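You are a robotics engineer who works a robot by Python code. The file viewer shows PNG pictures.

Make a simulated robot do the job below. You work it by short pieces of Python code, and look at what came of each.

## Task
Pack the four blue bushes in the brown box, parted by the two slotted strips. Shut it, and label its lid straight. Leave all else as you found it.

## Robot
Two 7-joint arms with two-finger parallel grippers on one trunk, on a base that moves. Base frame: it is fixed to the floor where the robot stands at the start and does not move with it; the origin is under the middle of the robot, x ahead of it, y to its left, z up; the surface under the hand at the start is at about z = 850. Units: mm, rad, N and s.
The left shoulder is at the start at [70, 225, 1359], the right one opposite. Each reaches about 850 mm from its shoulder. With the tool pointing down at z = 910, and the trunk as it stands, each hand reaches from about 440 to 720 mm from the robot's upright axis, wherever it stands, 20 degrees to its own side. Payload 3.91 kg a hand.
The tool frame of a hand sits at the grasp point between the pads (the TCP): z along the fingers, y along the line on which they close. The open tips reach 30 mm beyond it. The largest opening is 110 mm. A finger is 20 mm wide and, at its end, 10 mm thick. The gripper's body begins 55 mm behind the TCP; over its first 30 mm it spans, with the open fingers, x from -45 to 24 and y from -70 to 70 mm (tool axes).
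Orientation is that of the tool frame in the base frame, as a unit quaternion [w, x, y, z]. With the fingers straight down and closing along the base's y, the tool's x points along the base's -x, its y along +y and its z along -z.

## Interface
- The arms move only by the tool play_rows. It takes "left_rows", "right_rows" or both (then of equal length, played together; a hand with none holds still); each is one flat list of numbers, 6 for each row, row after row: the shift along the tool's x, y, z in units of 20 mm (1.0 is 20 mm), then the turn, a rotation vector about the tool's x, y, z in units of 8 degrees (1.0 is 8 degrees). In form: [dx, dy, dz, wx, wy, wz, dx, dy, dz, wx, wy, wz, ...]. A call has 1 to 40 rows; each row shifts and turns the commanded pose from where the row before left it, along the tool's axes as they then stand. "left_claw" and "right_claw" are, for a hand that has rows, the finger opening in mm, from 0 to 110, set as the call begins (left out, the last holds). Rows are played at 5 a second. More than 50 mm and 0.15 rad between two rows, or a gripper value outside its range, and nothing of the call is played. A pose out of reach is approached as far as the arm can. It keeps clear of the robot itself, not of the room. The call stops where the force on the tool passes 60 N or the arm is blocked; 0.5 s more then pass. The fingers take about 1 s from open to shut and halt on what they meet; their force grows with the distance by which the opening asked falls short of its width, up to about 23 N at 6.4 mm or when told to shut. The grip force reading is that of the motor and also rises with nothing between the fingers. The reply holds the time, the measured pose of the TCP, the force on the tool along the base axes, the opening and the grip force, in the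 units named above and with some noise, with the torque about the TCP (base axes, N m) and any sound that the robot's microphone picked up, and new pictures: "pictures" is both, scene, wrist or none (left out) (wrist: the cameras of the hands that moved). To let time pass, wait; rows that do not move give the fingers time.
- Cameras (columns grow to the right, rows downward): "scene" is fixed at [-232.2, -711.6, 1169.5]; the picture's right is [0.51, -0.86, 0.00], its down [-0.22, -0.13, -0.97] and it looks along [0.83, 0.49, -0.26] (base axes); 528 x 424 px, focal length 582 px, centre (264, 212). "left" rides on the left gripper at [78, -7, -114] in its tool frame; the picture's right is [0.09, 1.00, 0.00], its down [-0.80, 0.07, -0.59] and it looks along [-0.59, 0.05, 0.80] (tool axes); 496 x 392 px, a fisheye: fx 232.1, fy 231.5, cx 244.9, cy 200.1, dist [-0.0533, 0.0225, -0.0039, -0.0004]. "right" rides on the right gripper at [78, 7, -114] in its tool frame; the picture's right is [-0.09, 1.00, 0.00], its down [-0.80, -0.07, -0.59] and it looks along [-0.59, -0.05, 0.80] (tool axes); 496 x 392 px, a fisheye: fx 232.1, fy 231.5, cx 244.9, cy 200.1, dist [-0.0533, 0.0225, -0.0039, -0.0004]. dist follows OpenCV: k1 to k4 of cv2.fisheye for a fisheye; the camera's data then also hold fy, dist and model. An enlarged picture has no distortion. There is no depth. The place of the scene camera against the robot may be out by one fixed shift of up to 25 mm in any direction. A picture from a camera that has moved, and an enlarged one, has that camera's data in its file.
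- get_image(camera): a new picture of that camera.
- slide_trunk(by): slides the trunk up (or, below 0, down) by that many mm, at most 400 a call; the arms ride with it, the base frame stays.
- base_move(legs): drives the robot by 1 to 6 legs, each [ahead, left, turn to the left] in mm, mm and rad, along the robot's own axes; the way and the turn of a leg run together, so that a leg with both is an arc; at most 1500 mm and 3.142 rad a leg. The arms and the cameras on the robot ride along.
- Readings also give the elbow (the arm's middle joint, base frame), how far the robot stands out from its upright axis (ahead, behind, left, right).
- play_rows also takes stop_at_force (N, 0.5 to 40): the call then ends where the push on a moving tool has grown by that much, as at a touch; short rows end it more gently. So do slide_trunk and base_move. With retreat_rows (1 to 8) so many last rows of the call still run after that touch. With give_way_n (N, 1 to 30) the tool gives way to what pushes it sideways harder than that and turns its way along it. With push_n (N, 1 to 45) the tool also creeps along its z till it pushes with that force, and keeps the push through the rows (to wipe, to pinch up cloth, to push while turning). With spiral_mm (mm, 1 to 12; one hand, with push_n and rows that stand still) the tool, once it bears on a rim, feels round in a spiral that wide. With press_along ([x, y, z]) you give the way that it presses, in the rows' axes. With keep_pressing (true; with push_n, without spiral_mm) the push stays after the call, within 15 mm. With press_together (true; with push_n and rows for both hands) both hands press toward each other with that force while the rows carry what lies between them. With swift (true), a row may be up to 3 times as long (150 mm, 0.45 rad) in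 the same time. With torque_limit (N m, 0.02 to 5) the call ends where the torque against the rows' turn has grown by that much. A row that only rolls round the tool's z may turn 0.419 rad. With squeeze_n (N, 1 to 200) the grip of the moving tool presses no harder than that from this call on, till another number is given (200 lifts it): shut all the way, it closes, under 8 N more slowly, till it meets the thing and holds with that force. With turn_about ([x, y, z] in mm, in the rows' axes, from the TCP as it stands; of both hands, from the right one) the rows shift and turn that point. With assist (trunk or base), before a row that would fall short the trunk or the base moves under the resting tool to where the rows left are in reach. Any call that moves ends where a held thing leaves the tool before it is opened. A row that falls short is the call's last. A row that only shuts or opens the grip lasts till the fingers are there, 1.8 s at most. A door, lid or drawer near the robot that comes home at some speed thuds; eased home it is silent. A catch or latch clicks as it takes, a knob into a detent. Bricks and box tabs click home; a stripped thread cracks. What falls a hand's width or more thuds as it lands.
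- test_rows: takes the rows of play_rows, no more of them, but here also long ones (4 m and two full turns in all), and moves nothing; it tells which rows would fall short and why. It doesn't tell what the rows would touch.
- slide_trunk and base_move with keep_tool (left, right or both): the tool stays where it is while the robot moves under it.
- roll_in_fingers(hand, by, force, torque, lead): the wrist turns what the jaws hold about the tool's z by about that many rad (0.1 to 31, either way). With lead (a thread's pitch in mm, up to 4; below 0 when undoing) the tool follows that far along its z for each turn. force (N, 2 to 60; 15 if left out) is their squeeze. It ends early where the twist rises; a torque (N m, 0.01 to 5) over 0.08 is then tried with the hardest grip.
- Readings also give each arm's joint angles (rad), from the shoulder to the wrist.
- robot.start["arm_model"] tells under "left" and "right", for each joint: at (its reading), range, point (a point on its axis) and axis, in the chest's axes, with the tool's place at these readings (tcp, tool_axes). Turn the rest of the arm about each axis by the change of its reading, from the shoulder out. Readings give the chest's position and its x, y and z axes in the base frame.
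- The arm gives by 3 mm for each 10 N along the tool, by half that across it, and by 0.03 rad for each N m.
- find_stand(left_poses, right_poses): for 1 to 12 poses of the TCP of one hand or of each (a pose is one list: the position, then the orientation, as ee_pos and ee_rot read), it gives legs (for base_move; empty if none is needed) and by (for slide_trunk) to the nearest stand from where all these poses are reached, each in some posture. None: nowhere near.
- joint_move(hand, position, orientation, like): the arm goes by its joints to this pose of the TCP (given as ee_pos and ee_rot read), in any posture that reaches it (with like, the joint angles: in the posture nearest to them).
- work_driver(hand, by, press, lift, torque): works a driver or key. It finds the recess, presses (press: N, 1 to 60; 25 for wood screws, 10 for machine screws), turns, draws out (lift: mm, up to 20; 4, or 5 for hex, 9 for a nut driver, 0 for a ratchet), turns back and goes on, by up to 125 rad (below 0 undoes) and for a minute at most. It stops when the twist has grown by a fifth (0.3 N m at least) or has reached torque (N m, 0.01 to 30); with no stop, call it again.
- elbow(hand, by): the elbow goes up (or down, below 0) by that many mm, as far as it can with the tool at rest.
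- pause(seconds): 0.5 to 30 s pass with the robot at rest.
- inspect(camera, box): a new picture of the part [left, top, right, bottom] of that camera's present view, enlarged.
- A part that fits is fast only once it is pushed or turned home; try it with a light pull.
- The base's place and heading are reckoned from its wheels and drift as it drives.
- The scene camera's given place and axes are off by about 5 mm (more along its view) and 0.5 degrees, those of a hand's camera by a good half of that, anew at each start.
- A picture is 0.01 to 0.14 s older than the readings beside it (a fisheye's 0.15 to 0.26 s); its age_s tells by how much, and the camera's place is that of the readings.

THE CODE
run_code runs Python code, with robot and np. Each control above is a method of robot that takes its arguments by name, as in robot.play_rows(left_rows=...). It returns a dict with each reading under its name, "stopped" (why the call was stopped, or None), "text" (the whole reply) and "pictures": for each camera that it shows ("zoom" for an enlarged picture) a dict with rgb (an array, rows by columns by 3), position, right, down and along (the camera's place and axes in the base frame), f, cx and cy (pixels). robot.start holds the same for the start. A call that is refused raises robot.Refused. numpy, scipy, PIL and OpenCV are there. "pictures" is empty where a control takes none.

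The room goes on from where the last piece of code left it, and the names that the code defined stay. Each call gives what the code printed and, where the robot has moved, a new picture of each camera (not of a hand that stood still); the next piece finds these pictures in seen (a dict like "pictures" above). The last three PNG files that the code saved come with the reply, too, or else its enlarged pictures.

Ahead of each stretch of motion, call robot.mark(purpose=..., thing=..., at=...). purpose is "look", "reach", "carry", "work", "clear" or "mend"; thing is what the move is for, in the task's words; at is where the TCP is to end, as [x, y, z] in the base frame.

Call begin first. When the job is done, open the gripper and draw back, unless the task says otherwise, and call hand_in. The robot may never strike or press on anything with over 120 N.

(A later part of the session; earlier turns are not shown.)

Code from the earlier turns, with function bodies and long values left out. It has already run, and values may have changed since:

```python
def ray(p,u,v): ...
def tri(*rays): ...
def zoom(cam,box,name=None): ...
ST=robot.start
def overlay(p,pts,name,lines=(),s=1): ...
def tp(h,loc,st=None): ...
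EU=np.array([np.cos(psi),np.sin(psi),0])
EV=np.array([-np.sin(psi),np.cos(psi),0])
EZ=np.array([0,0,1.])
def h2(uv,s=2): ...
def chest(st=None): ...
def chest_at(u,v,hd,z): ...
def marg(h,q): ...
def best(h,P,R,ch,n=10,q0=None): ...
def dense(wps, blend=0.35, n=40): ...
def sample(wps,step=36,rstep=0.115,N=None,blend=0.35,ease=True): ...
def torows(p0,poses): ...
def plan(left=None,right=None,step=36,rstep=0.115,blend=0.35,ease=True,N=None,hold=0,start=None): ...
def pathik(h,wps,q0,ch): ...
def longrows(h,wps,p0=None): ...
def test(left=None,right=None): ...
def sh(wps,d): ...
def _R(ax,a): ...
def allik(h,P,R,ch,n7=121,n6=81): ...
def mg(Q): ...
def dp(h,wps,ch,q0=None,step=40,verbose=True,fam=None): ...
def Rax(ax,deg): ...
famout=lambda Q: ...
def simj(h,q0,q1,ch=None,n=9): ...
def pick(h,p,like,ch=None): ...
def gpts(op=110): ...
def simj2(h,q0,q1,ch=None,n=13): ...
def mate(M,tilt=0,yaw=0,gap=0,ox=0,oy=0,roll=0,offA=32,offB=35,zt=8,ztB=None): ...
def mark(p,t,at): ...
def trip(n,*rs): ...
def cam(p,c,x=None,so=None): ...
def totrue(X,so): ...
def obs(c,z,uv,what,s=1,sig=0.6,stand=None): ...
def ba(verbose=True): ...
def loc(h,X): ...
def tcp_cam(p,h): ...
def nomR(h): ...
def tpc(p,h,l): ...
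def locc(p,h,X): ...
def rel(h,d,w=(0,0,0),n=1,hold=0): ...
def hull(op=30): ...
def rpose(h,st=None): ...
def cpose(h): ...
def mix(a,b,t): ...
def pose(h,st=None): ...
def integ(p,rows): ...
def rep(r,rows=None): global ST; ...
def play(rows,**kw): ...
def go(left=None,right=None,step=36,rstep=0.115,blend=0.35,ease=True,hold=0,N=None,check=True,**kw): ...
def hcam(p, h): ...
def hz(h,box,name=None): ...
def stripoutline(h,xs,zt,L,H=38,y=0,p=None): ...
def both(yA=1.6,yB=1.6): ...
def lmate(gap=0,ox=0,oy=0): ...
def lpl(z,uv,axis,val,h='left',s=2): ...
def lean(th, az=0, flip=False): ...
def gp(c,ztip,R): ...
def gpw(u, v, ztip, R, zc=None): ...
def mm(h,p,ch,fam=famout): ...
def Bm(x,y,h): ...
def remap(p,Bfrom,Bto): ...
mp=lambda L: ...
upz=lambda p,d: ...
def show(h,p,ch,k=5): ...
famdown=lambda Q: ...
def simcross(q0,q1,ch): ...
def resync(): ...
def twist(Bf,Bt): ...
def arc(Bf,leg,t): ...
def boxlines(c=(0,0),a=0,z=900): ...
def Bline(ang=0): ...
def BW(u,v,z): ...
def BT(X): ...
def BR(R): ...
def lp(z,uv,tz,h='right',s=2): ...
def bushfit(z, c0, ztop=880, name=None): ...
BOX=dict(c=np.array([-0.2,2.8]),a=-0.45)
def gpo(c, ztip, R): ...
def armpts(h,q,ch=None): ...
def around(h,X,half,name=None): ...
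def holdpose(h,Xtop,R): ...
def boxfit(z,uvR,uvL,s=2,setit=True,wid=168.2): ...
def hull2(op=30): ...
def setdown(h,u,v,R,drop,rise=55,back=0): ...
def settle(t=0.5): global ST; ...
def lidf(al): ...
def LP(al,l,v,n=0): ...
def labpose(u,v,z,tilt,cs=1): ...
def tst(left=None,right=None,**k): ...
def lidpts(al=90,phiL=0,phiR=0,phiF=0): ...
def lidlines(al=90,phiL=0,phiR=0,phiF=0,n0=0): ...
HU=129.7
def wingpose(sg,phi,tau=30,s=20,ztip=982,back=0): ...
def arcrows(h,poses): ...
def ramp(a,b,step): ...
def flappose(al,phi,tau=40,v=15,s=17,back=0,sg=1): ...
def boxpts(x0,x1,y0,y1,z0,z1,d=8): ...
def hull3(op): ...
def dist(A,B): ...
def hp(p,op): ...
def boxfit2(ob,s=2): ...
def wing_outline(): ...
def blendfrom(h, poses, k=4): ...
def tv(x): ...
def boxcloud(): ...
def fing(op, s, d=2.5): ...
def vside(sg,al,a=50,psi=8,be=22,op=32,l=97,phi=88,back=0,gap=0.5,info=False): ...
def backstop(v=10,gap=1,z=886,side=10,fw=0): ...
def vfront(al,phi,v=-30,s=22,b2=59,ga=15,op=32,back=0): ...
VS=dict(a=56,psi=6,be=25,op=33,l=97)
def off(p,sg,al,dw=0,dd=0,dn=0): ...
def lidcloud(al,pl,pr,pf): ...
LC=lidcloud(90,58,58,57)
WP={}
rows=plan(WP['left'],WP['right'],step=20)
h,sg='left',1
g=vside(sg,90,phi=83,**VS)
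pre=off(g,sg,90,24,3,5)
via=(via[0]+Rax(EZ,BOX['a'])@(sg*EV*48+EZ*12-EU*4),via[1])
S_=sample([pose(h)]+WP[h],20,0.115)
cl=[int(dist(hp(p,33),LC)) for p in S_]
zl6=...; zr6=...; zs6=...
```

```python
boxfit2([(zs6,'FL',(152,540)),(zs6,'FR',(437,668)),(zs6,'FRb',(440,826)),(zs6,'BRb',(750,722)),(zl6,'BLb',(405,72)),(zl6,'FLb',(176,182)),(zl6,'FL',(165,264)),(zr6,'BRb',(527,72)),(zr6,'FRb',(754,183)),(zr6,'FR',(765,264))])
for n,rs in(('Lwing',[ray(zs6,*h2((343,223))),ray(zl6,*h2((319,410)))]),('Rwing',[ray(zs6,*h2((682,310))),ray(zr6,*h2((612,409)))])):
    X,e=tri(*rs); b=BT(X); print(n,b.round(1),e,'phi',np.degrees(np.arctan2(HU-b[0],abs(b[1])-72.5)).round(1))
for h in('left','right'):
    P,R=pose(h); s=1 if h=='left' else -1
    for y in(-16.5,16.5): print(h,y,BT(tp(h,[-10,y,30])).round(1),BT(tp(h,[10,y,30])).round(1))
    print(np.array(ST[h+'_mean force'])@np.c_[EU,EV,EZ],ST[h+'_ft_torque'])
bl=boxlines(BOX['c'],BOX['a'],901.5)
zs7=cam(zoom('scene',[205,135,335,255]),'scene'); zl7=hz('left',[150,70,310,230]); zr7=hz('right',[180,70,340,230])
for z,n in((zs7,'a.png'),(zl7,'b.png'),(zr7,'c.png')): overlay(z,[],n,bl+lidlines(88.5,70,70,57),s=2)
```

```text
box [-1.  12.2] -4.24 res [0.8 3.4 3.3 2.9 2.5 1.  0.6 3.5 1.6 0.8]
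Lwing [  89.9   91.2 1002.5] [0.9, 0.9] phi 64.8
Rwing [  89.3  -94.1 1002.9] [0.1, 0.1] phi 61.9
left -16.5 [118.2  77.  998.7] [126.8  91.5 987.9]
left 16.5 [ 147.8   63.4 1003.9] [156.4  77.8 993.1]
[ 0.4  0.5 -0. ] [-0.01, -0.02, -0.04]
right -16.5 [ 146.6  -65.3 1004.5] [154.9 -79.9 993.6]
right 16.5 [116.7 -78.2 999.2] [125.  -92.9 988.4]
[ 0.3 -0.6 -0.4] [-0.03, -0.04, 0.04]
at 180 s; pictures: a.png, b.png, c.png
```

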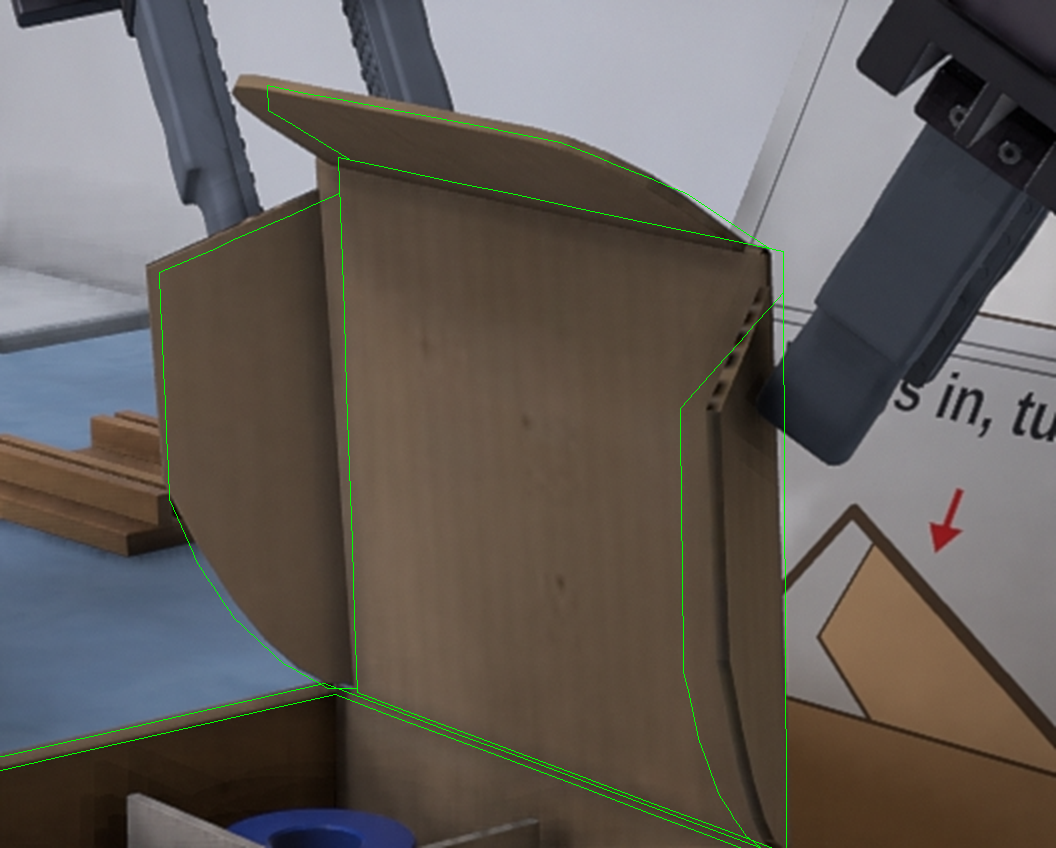

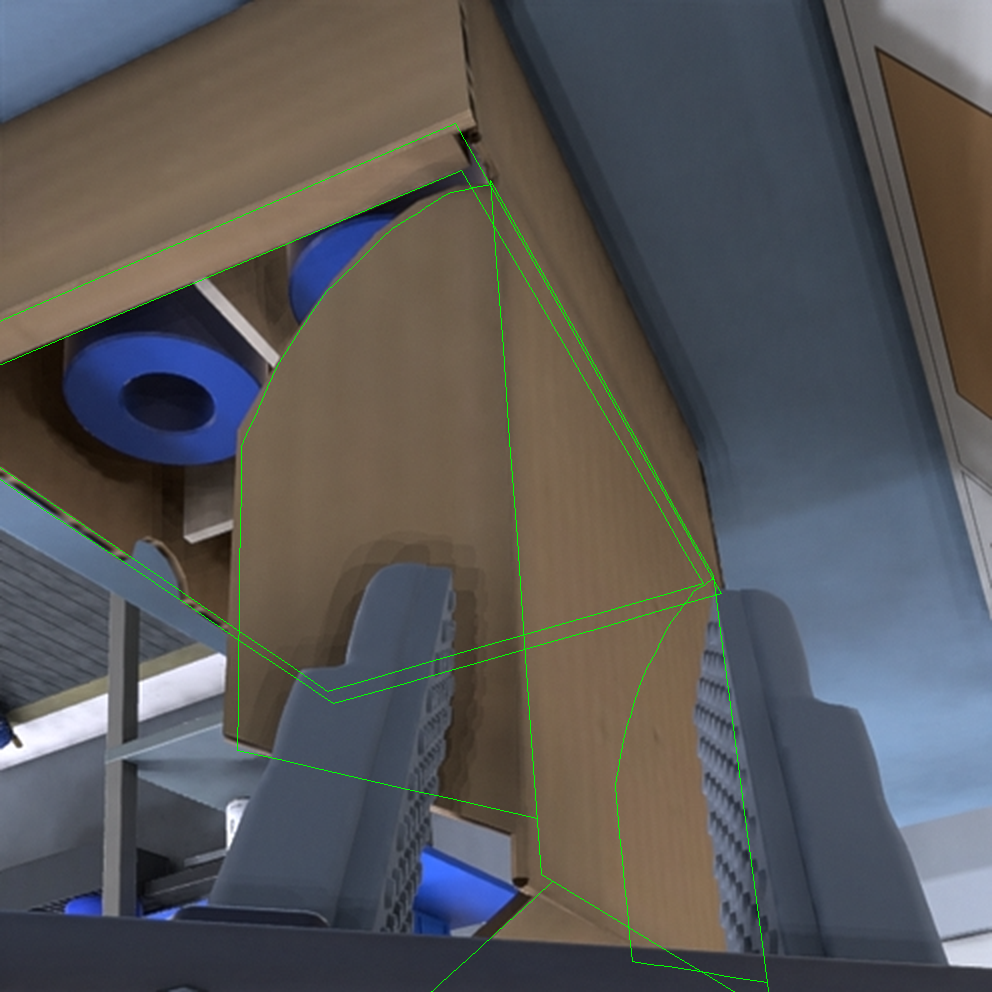

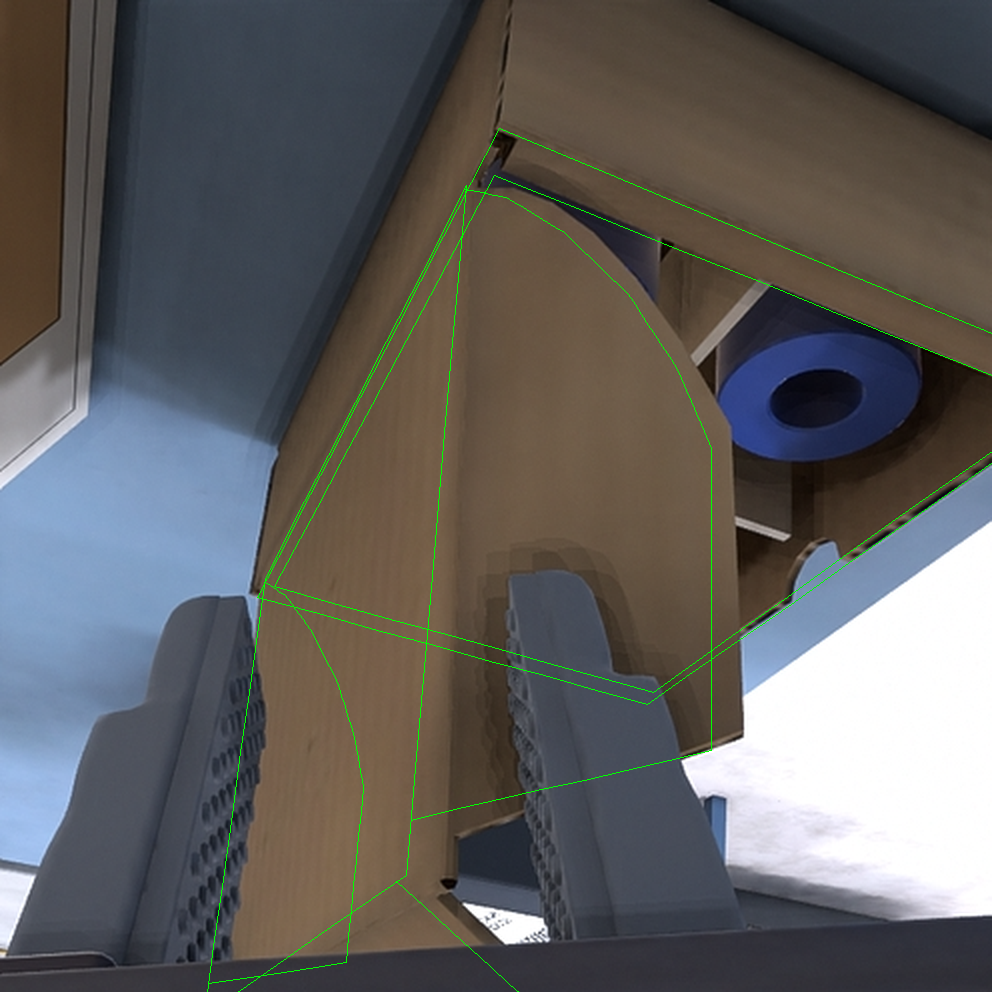

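```python
M_=np.c_[EU,EV,EZ]; acc={h:[] for h in('left','right')}
for i in range(4):
    r=settle(0.8)
    for h in acc: acc[h].append(np.r_[np.array(r[h+'_mean force'])@M_,np.array(r[h+'_ft_torque'])@M_])
for h in acc: print(h); print(np.array(acc[h]).round(3)); print(np.mean(acc[h],0).round(3))
zs8=cam(zoom('scene',[205,135,335,255]),'scene')
overlay(zs8,[],'a.png',bl+lidlines(87,61,61,57),s=2)
def fork(sg,al,phi,tau=25,s=26,l=85,back=0,cs=1):
    d,o=lidf(al); Rb=Rax(EZ,BOX['a']); d,o,w=Rb@d,Rb@o,Rb@(sg*EV); p,t=np.radians([phi,tau])
    g=w*np.cos(p)-o*np.sin(p); z=-(d*np.cos(t)+g*np.sin(t)); x=cs*(g*np.cos(t)-d*np.sin(t))
    return (LP(al,l,sg*72.5)+g*s-z*(30+back),np.column_stack([x,np.cross(z,x),z]))
for cs in (1,-1):
  for tau in(25,):
    Wl=[fork(1,88,60,tau,back=35,cs=cs),fork(1,88,60,tau,cs=cs),fork(1,88,90,tau,cs=cs)]+[fork(1,al,90,tau,cs=cs) for al in(72,56,40)]
    Wr=[fork(-1,88,60,tau,back=35,cs=cs),fork(-1,88,60,tau,cs=cs),fork(-1,88,90,tau,cs=cs)]+[fork(-1,al,90,tau,cs=cs) for al in(72,56,40)]
    print(cs,tau,[round(dist(hp(a,5),hp(b,5))) for a,b in zip(Wl,Wr)],[round(hp(a,5)[:,2].min()) for a in Wl])
    test(Wl,Wr)
```

```text
left
[[ 0.2  0.9  0.2  0.  -0.   0. ]
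 [ 0.6  0.9  0.   0.  -0.   0. ]
 [ 0.7  1.   0.3  0.  -0.   0. ]
 [ 0.8  0.9  0.2  0.  -0.  -0. ]]
[ 0.6  0.9  0.2  0.  -0.   0. ]
right
[[ 0.1 -1.1 -0.8  0.  -0.   0. ]
 [ 0.2 -1.2 -0.4 -0.   0.  -0. ]
 [-0.1 -1.  -0.3 -0.   0.   0. ]
 [ 0.  -0.9 -0.6 -0.  -0.   0. ]]
[ 0.  -1.1 -0.5 -0.   0.   0. ]
1 25 [82, 67, 9, 9, 9, 9] [1013, 981, 982, 968, 938, 873]
every row is in reach
-1 25 [82, 67, 9, 9, 9, 9] [1013, 981, 982, 968, 949, 917]
left hand would fall short: row 6 (row 6: joint 3, 5 at its end (1 is at the shoulder); short by 8.0 mm and 0.07 rad; another posture of the arm reaches the last pose; with assist the robot looks for a place from which the rows are in reach)
right hand would fall short: row 6 (row 6: the arm would meet the robot's body; short by 7.0 mm and 0.052 rad; another posture of the arm reaches the last pose; with assist the robot looks for a place from which the rows are in reach)
at 183 s; pictures: scene, a.png
```

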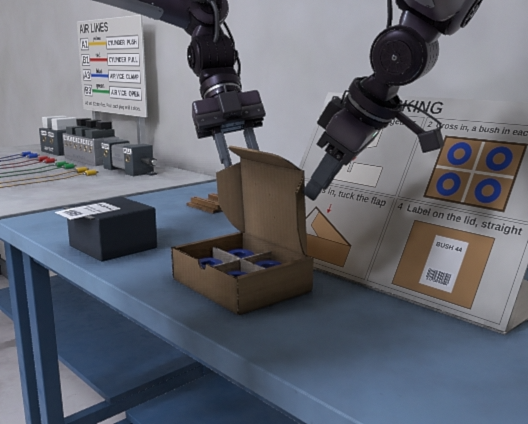

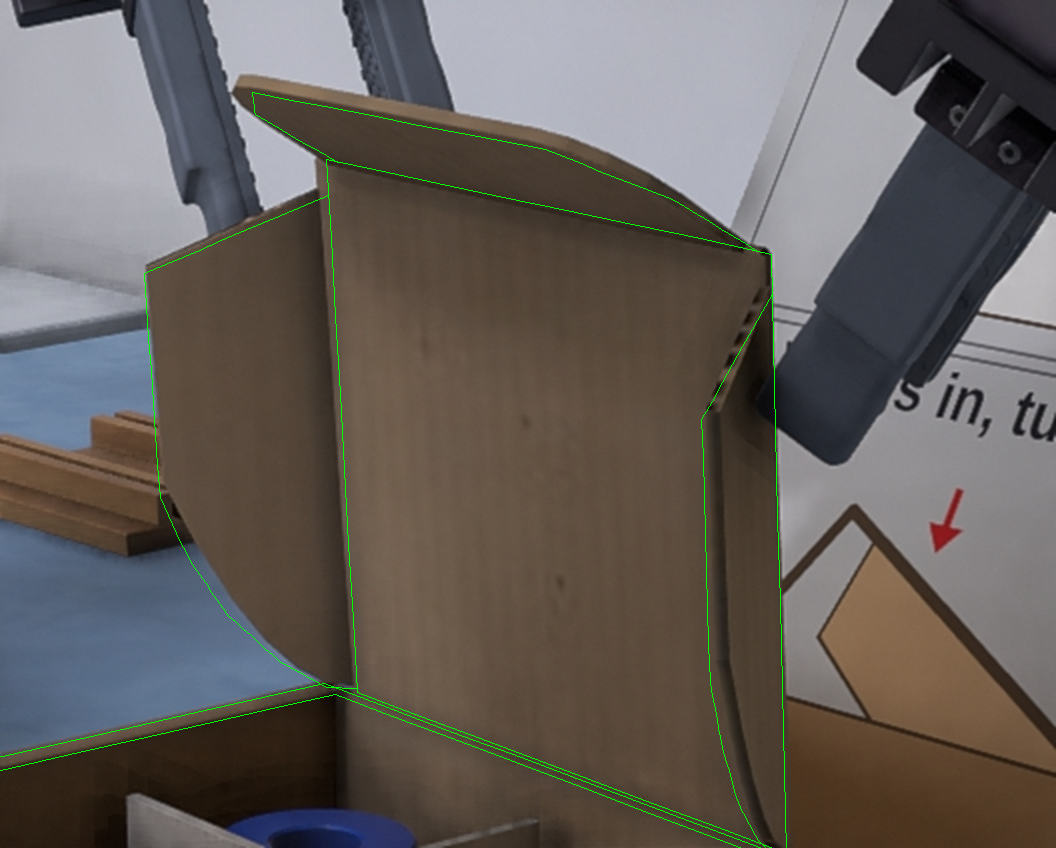

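```python
LC=np.vstack([lidcloud(89,57,56,57)])
Rb=Rax(EZ,BOX['a'])
for h,sg,ph in(('left',1,58),('right',-1,56)):
    P,R=pose(h); p1=(P-R[:,2]*14+Rb@(sg*EV*22+EU*3),R)
    pre=fork(sg,89,ph,back=42); fin=fork(sg,89,ph)
    via=mix(p1,pre,0.55); via=(via[0]+Rb@(sg*EV*14+EZ*10),via[1])
    WP[h]=[p1,via,pre,fork(sg,89,ph,back=20),fin]
    S_=sample([pose(h)]+WP[h],14,0.115)
    print(h,[int(dist(hp(p,33 if i<2 else 22),LC)) for i,p in enumerate(S_)])
    print('  ',[int(dist(hp(p,33),LC)) for i,p in enumerate(S_)])
rows=plan(WP['left'],WP['right'],step=14); print(len(rows['left_rows'])//6,robot.test_rows(**rows)['text'])
for ph in(70,80,88,90):
    a,b=fork(1,89,ph),fork(-1,89,ph); print(ph,dist(hp(a,3),hp(b,3)).round(1),dist(hp(a,3),lidcloud(89,ph,ph,57)[-525:]).round(1))
test(WP['left']+[fork(1,89,88)]+[fork(1,al,88) for al in(72,56,40)],WP['right']+[fork(-1,89,88)]+[fork(-1,al,88) for al in(72,56,40)])
ch=chest()
for h,sg in(('left',1),('right',-1)):
    dp(h,[pose(h)]+WP[h]+[fork(sg,89,88)]+[fork(sg,al,88) for al in(72,56,40)],ch,q0=ST[h+'_joint angles'])
```

```text
left [1, 9, 19, 20, 19, 18, 19, 20, 21, 22, 21, 21, 20, 20, 20, 20, 12, 10, 10, 10]
   [1, 9, 18, 19, 18, 17, 18, 20, 21, 21, 21, 21, 20, 20, 21, 20, 17, 15, 15, 15]
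right [2, 8, 19, 20, 19, 19, 20, 22, 23, 22, 22, 21, 20, 20, 20, 13, 11, 11, 11]
   [2, 8, 18, 19, 18, 18, 20, 21, 22, 22, 22, 21, 21, 22, 21, 18, 16, 16, 16]
20 every row is in reach
70 44.7 16.9
80 25.0 13.3
88 11.9 10.8
90 9.0 9.9
every row is in reach
    left margin 0.48 [1.28, 0.39, -1.68, 0.9, -1.07, 0.5, 0.0] [-0.19, 0.28, -0.88, 1.51, 0.78, 0.0, 0.28] elbow zmin 1142.0
    right margin 0.47 [1.16, 0.56, -1.47, 1.12, -1.07, 0.3, 0.12] [-0.26, 0.15, -0.81, 1.48, 0.86, 0.05, 0.2] elbow zmin 1139.0
at 183 s; pictures: scene
```

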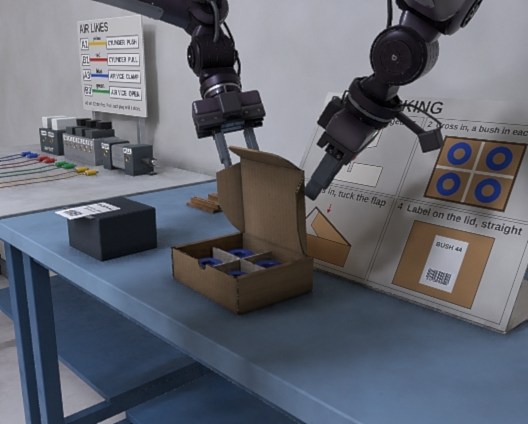

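```python
mark('mend','lid wings',WP['left'][-1][0])
r=go(WP['left'],WP['right'],step=16,hold=3)
bl=boxlines(BOX['c'],BOX['a'],901.5)
zs9=cam(zoom('scene',[150,120,370,320]),'scene'); zl9=hz('left',[130,40,370,280]); zr9=hz('right',[130,40,370,280])
for z,n in((zs9,'a.png'),(zl9,'b.png'),(zr9,'c.png')): overlay(z,[],n,bl+lidlines(89,58,56,57),s=2)
```

```text
t 188.3 stopped None
  left T [ 100.6   97.5 1013.6] dev 1.5 z [0.356, -0.252, -0.9] y [0.592, 0.806, 0.009] F [-0.1 -0.1 -0.3] open 33.4 grip 0.1 q [0.74, 0.65, -1.07, 1.65, -0.98, -0.65, 1.41]
  right T [  87.1  -89.4 1013.4] dev 2.6 z [0.382, 0.209, -0.9] y [-0.496, 0.868, -0.009] F [ 0.2 -0.  -0.1] open 33.3 grip 0.0 q [0.63, 0.65, -0.96, 1.71, -1.0, -0.76, 1.47]
at 188 s; pictures: scene, right, left, a.png, b.png, c.png
```

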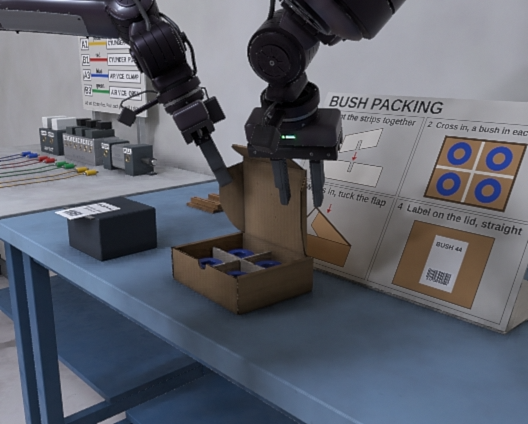

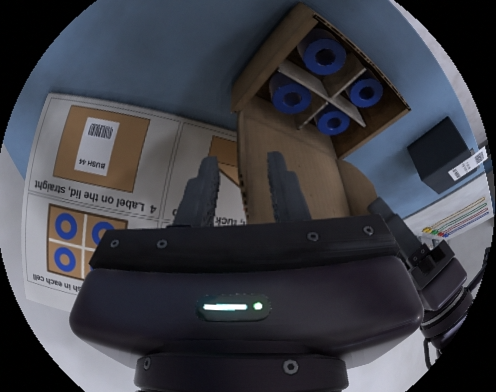

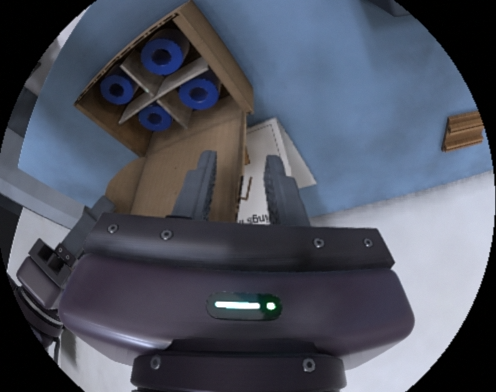

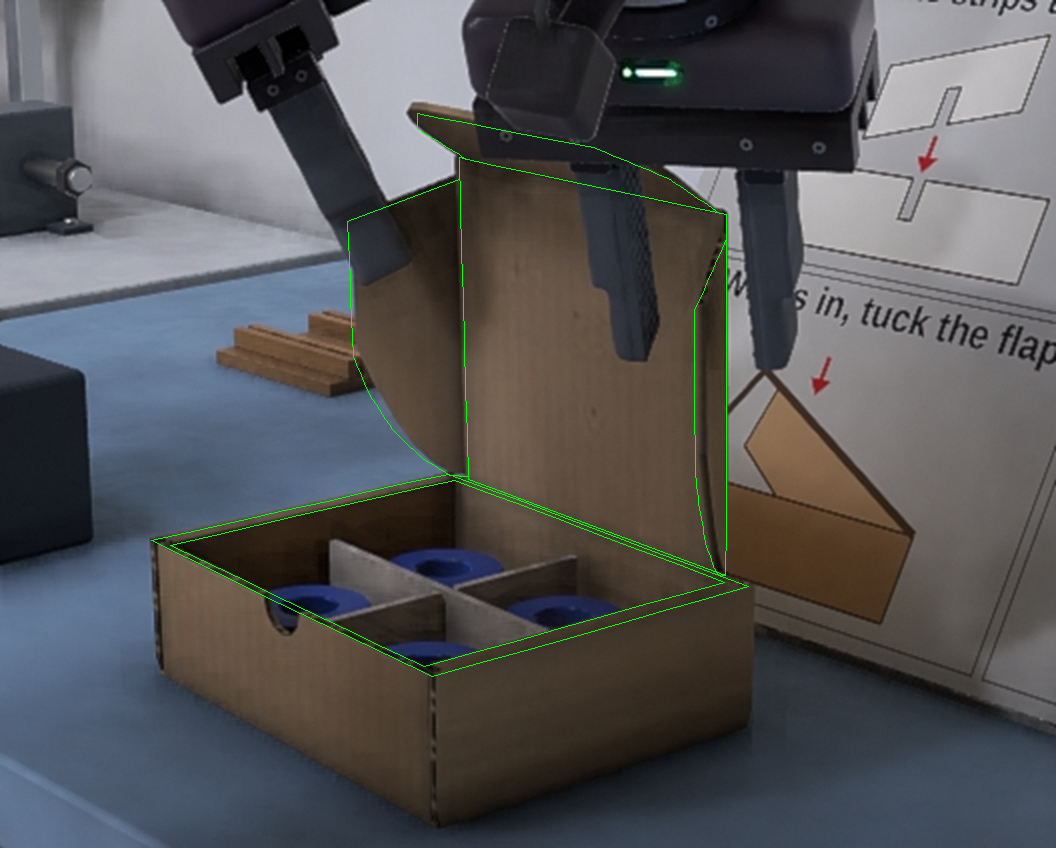

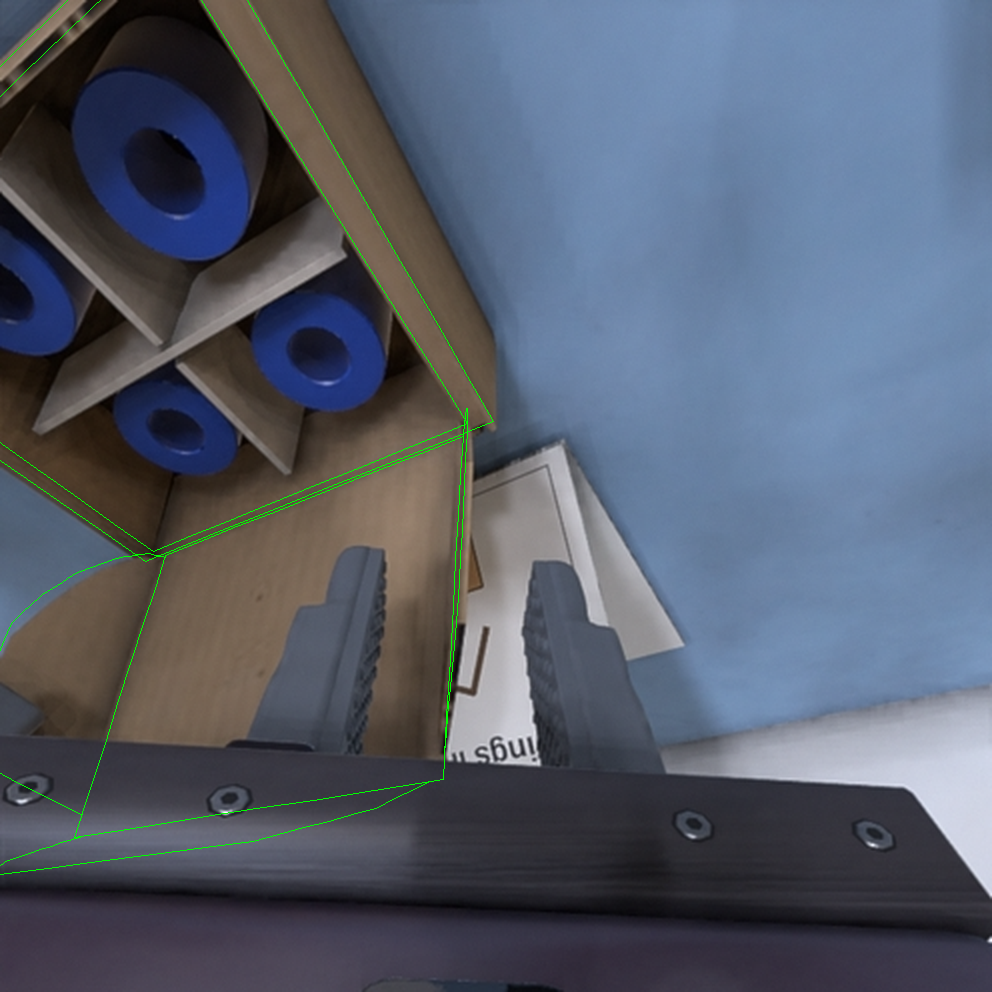

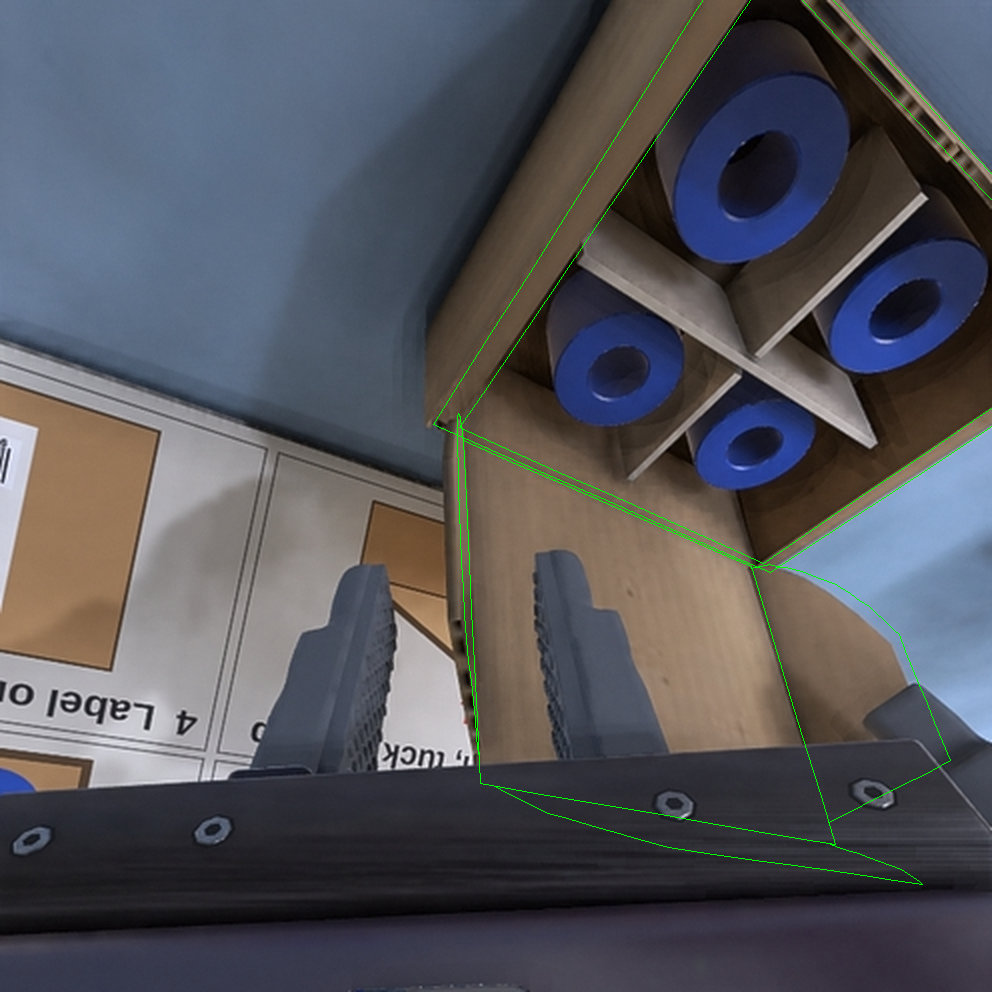

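```python
BOX['c']=BOX['c']+np.array([0.4,-0.4])
mark('work','lid wings',fork(1,89,88)[0])
r=play({'left_rows':[0.]*6,'right_rows':[0.]*6},left_claw=0,right_claw=0,squeeze_n=10)
ok=all(r[h+'_opening']<5 for h in('left','right'))
if ok:
    t=np.r_[0,ramp(0,1,0.125)]; rows={}
    for h,sg,ph in(('left',1,58),('right',-1,56)):
        rows.update(arcrows(h,blendfrom(h,[fork(sg,89-2*x,ph+(87.5-ph)*x) for x in t],5)))
        rows[h+'_rows']+=[0.]*18
    print(robot.test_rows(**rows)['text'])
    r=play(rows,stop_at_force=None) if False else play(rows)
    for h in('left','right'): print(h,(np.array(r[h+'_mean force'])@M_).round(1),r[h+'_ft_torque'])
    bl=boxlines(BOX['c'],BOX['a'],901.5)
    zs9=cam(zoom('scene',[150,120,370,320]),'scene'); zl9=hz('left',[130,40,370,280]); zr9=hz('right',[130,40,370,280])
    for z,n in((zs9,'a.png'),(zl9,'b.png'),(zr9,'c.png')): overlay(z,[],n,bl+lidlines(87,87.5,87.5,57),s=2)
```

```text
t 190.6 stopped None
  left T [ 100.4   97.2 1013.5] dev 1.1 z [0.356, -0.251, -0.9] y [0.593, 0.805, 0.01] F [ 0.5 -1.2 -0.5] open 2.3 grip 8.3 q [0.74, 0.65, -1.07, 1.65, -0.97, -0.66, 1.41]
  right T [  86.7  -89.9 1013.3] dev 2.0 z [0.382, 0.21, -0.9] y [-0.497, 0.868, -0.008] F [ 0.1 -0.2 -0.2] open 2.6 grip 8.2 q [0.63, 0.65, -0.96, 1.71, -1.0, -0.76, 1.46]
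every row is in reach
t 193.1 stopped None
  left T [  89.8   79.5 1012. ] dev 0.6 z [0.467, -0.053, -0.883] y [0.118, 0.993, 0.003] F [1.2 1.3 2.5] open 2.3 grip 8.7 q [0.64, 0.52, -1.03, 1.69, -0.96, -1.06, 1.87]
  right T [  79.   -68.6 1011.9] dev 0.5 z [0.469, -0.016, -0.883] y [0.029, 1.0, -0.003] F [-0.5 -1.2 -0.1] open 2.6 grip 7.5 q [0.52, 0.47, -0.9, 1.71, -0.96, -1.21, 1.89]
left [0.5 1.9 2.3] [0.05, 0.03, 0.02]
right [-0.6 -1.6 -0.1] [-0.05, -0.01, 0.01]
at 193 s; pictures: scene, right, left, a.png, b.png, c.png
```

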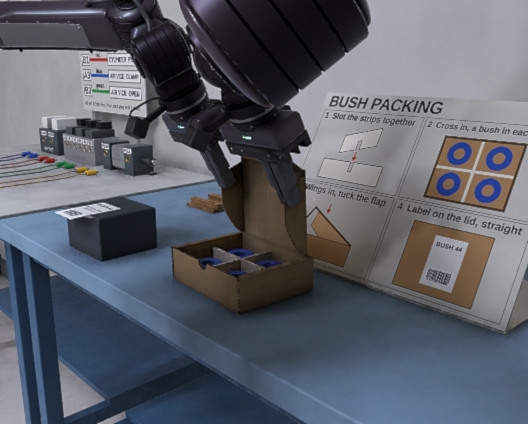

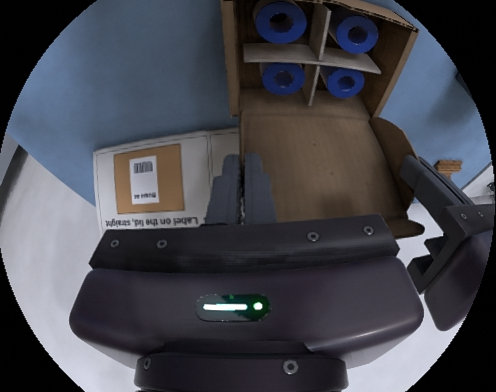

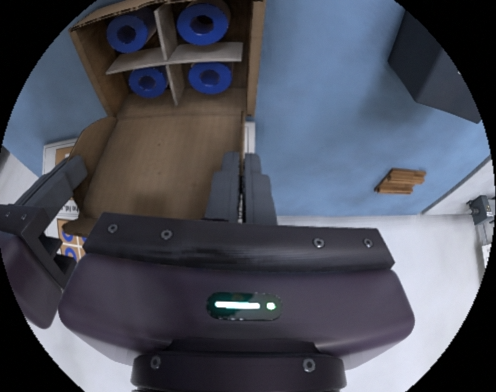

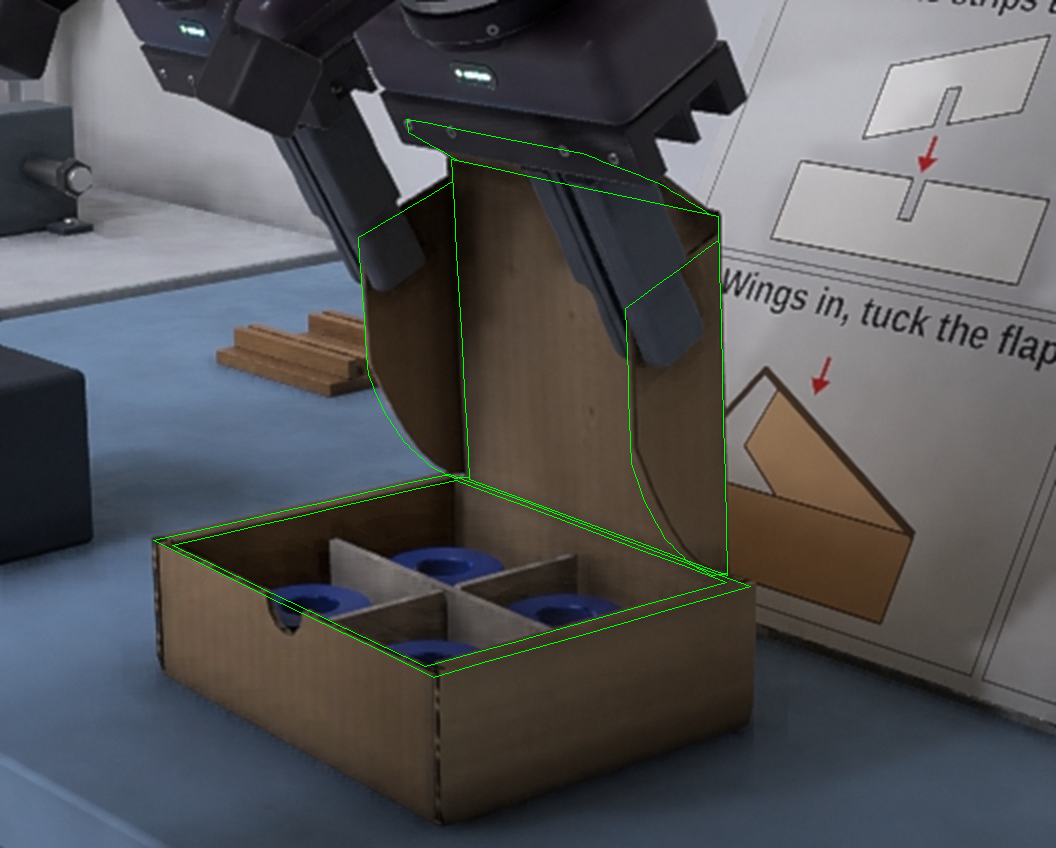

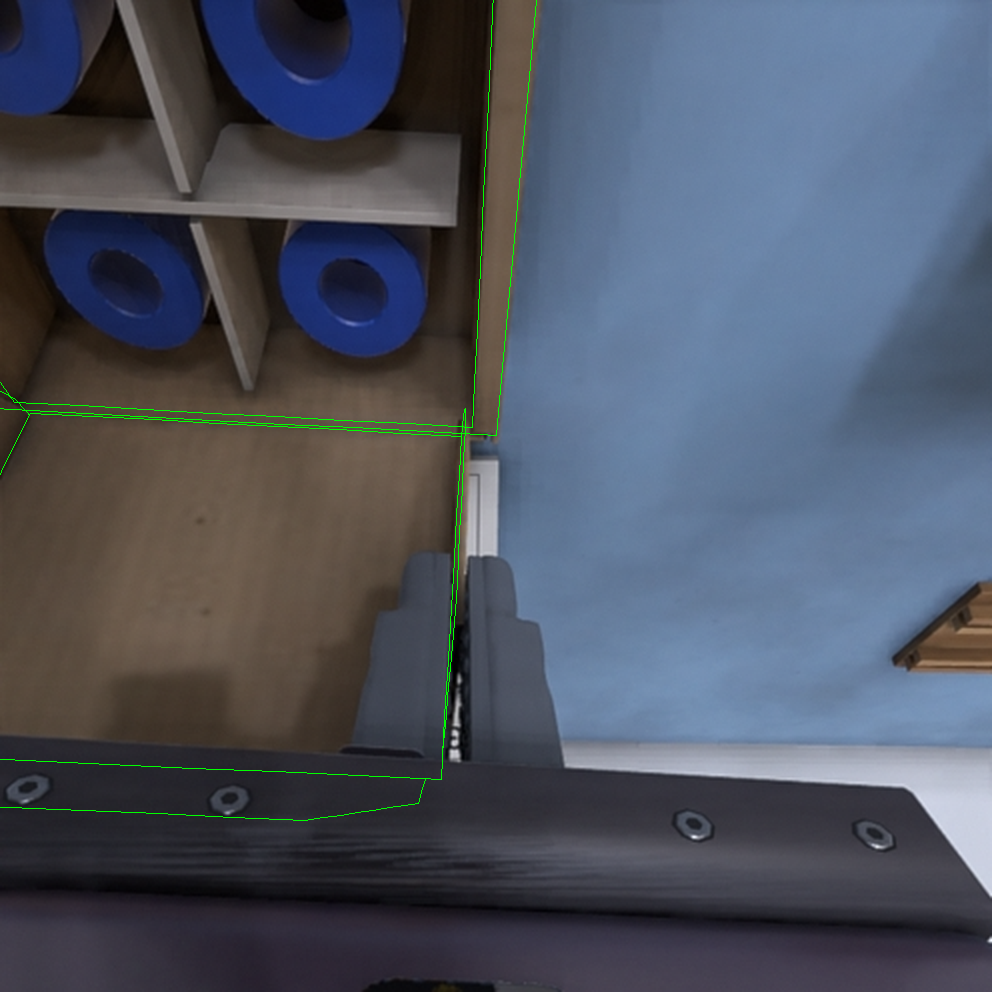

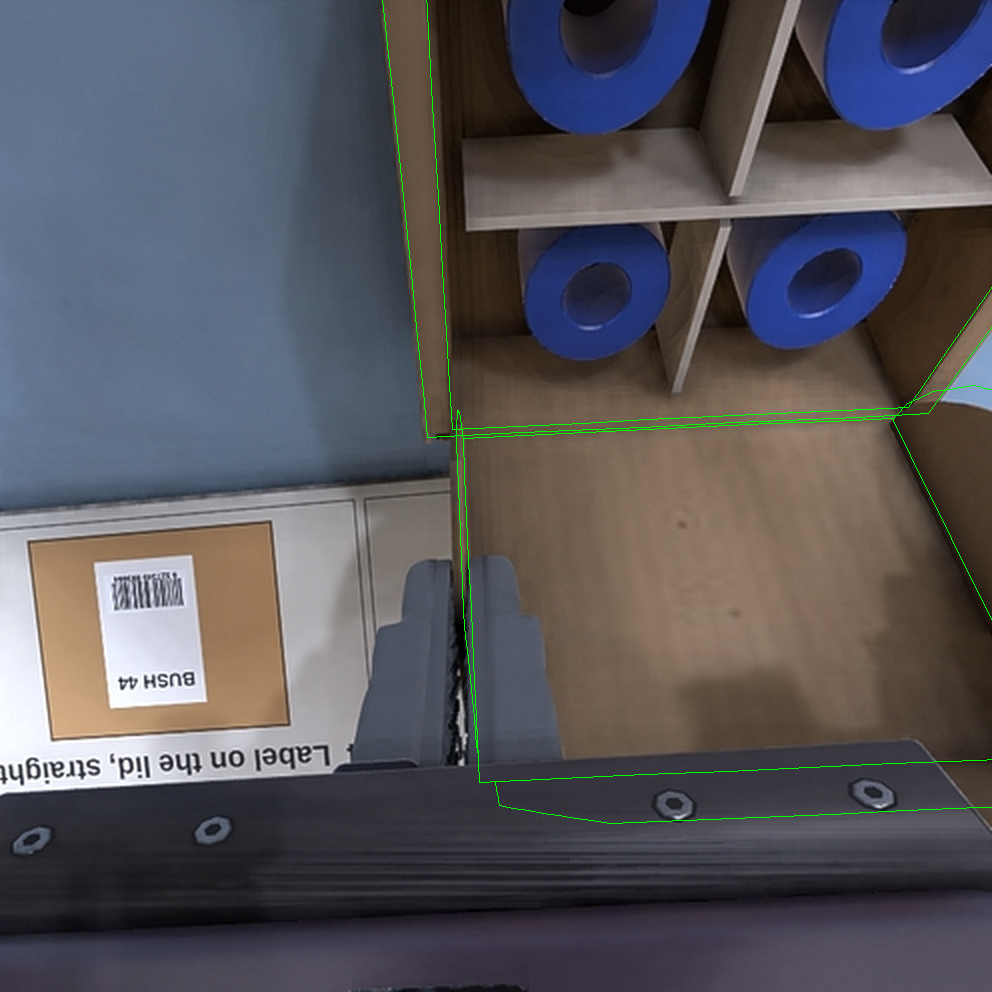

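```python
t=np.r_[0,ramp(0,1,1/13)]; rows={}
for h,sg in(('left',1),('right',-1)):
    ps=[fork(sg,87-46*x,87.5+0.7*min(1,2*x)) for x in t]; ps=[(p+EZ*0.9*min(1,2*x),r_) for (p,r_),x in zip(ps,t)]
    rows.update(arcrows(h,blendfrom(h,ps,8))); rows[h+'_rows']+=[0.]*18
tt=robot.test_rows(**rows)['text']; print(tt)
if 'every row' in tt:
    mark('work','lid',fork(1,41,88)[0])
    r=play(rows,stop_at_force=10)
    for h in('left','right'): print(h,(np.array(r.get(h+'_mean force',r[h+'_ft_force']))@M_).round(1),r[h+'_ft_torque'])
    zs9=cam(zoom('scene',[150,150,370,350]),'scene'); zl9=hz('left',[60,20,400,280]); zr9=hz('right',[90,20,430,280])
    for z,n in((zs9,'a.png'),(zl9,'b.png'),(zr9,'c.png')): overlay(z,[],n,bl+lidlines(41,88,88,57),s=2)
```

```text
every row is in reach
t 199.6 stopped None
  left T [ 24.5  83.8 947.5] dev 0.7 z [0.958, -0.084, -0.275] y [0.094, 0.995, 0.023] F [-0.6  2.4  0.8] open 2.3 grip 8.2 q [0.69, 0.36, -2.23, 1.37, 1.44, -0.83, 0.92]
  right T [ 13.7 -63.  947.7] dev 1.4 z [0.96, -0.058, -0.276] y [0.053, 0.998, -0.023] F [ 0.1 -2.8  1.7] open 2.6 grip 8.4 q [-0.08, 0.26, -1.1, 1.44, 1.07, -0.15, 0.36]
left [-0.6  1.7  0.4] [-0.05, -0.02, 0.02]
right [-0.6 -2.4  1.5] [-0.01, -0.03, -0.06]
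at 200 s; pictures: scene, right, left, a.png, b.png, c.png
```

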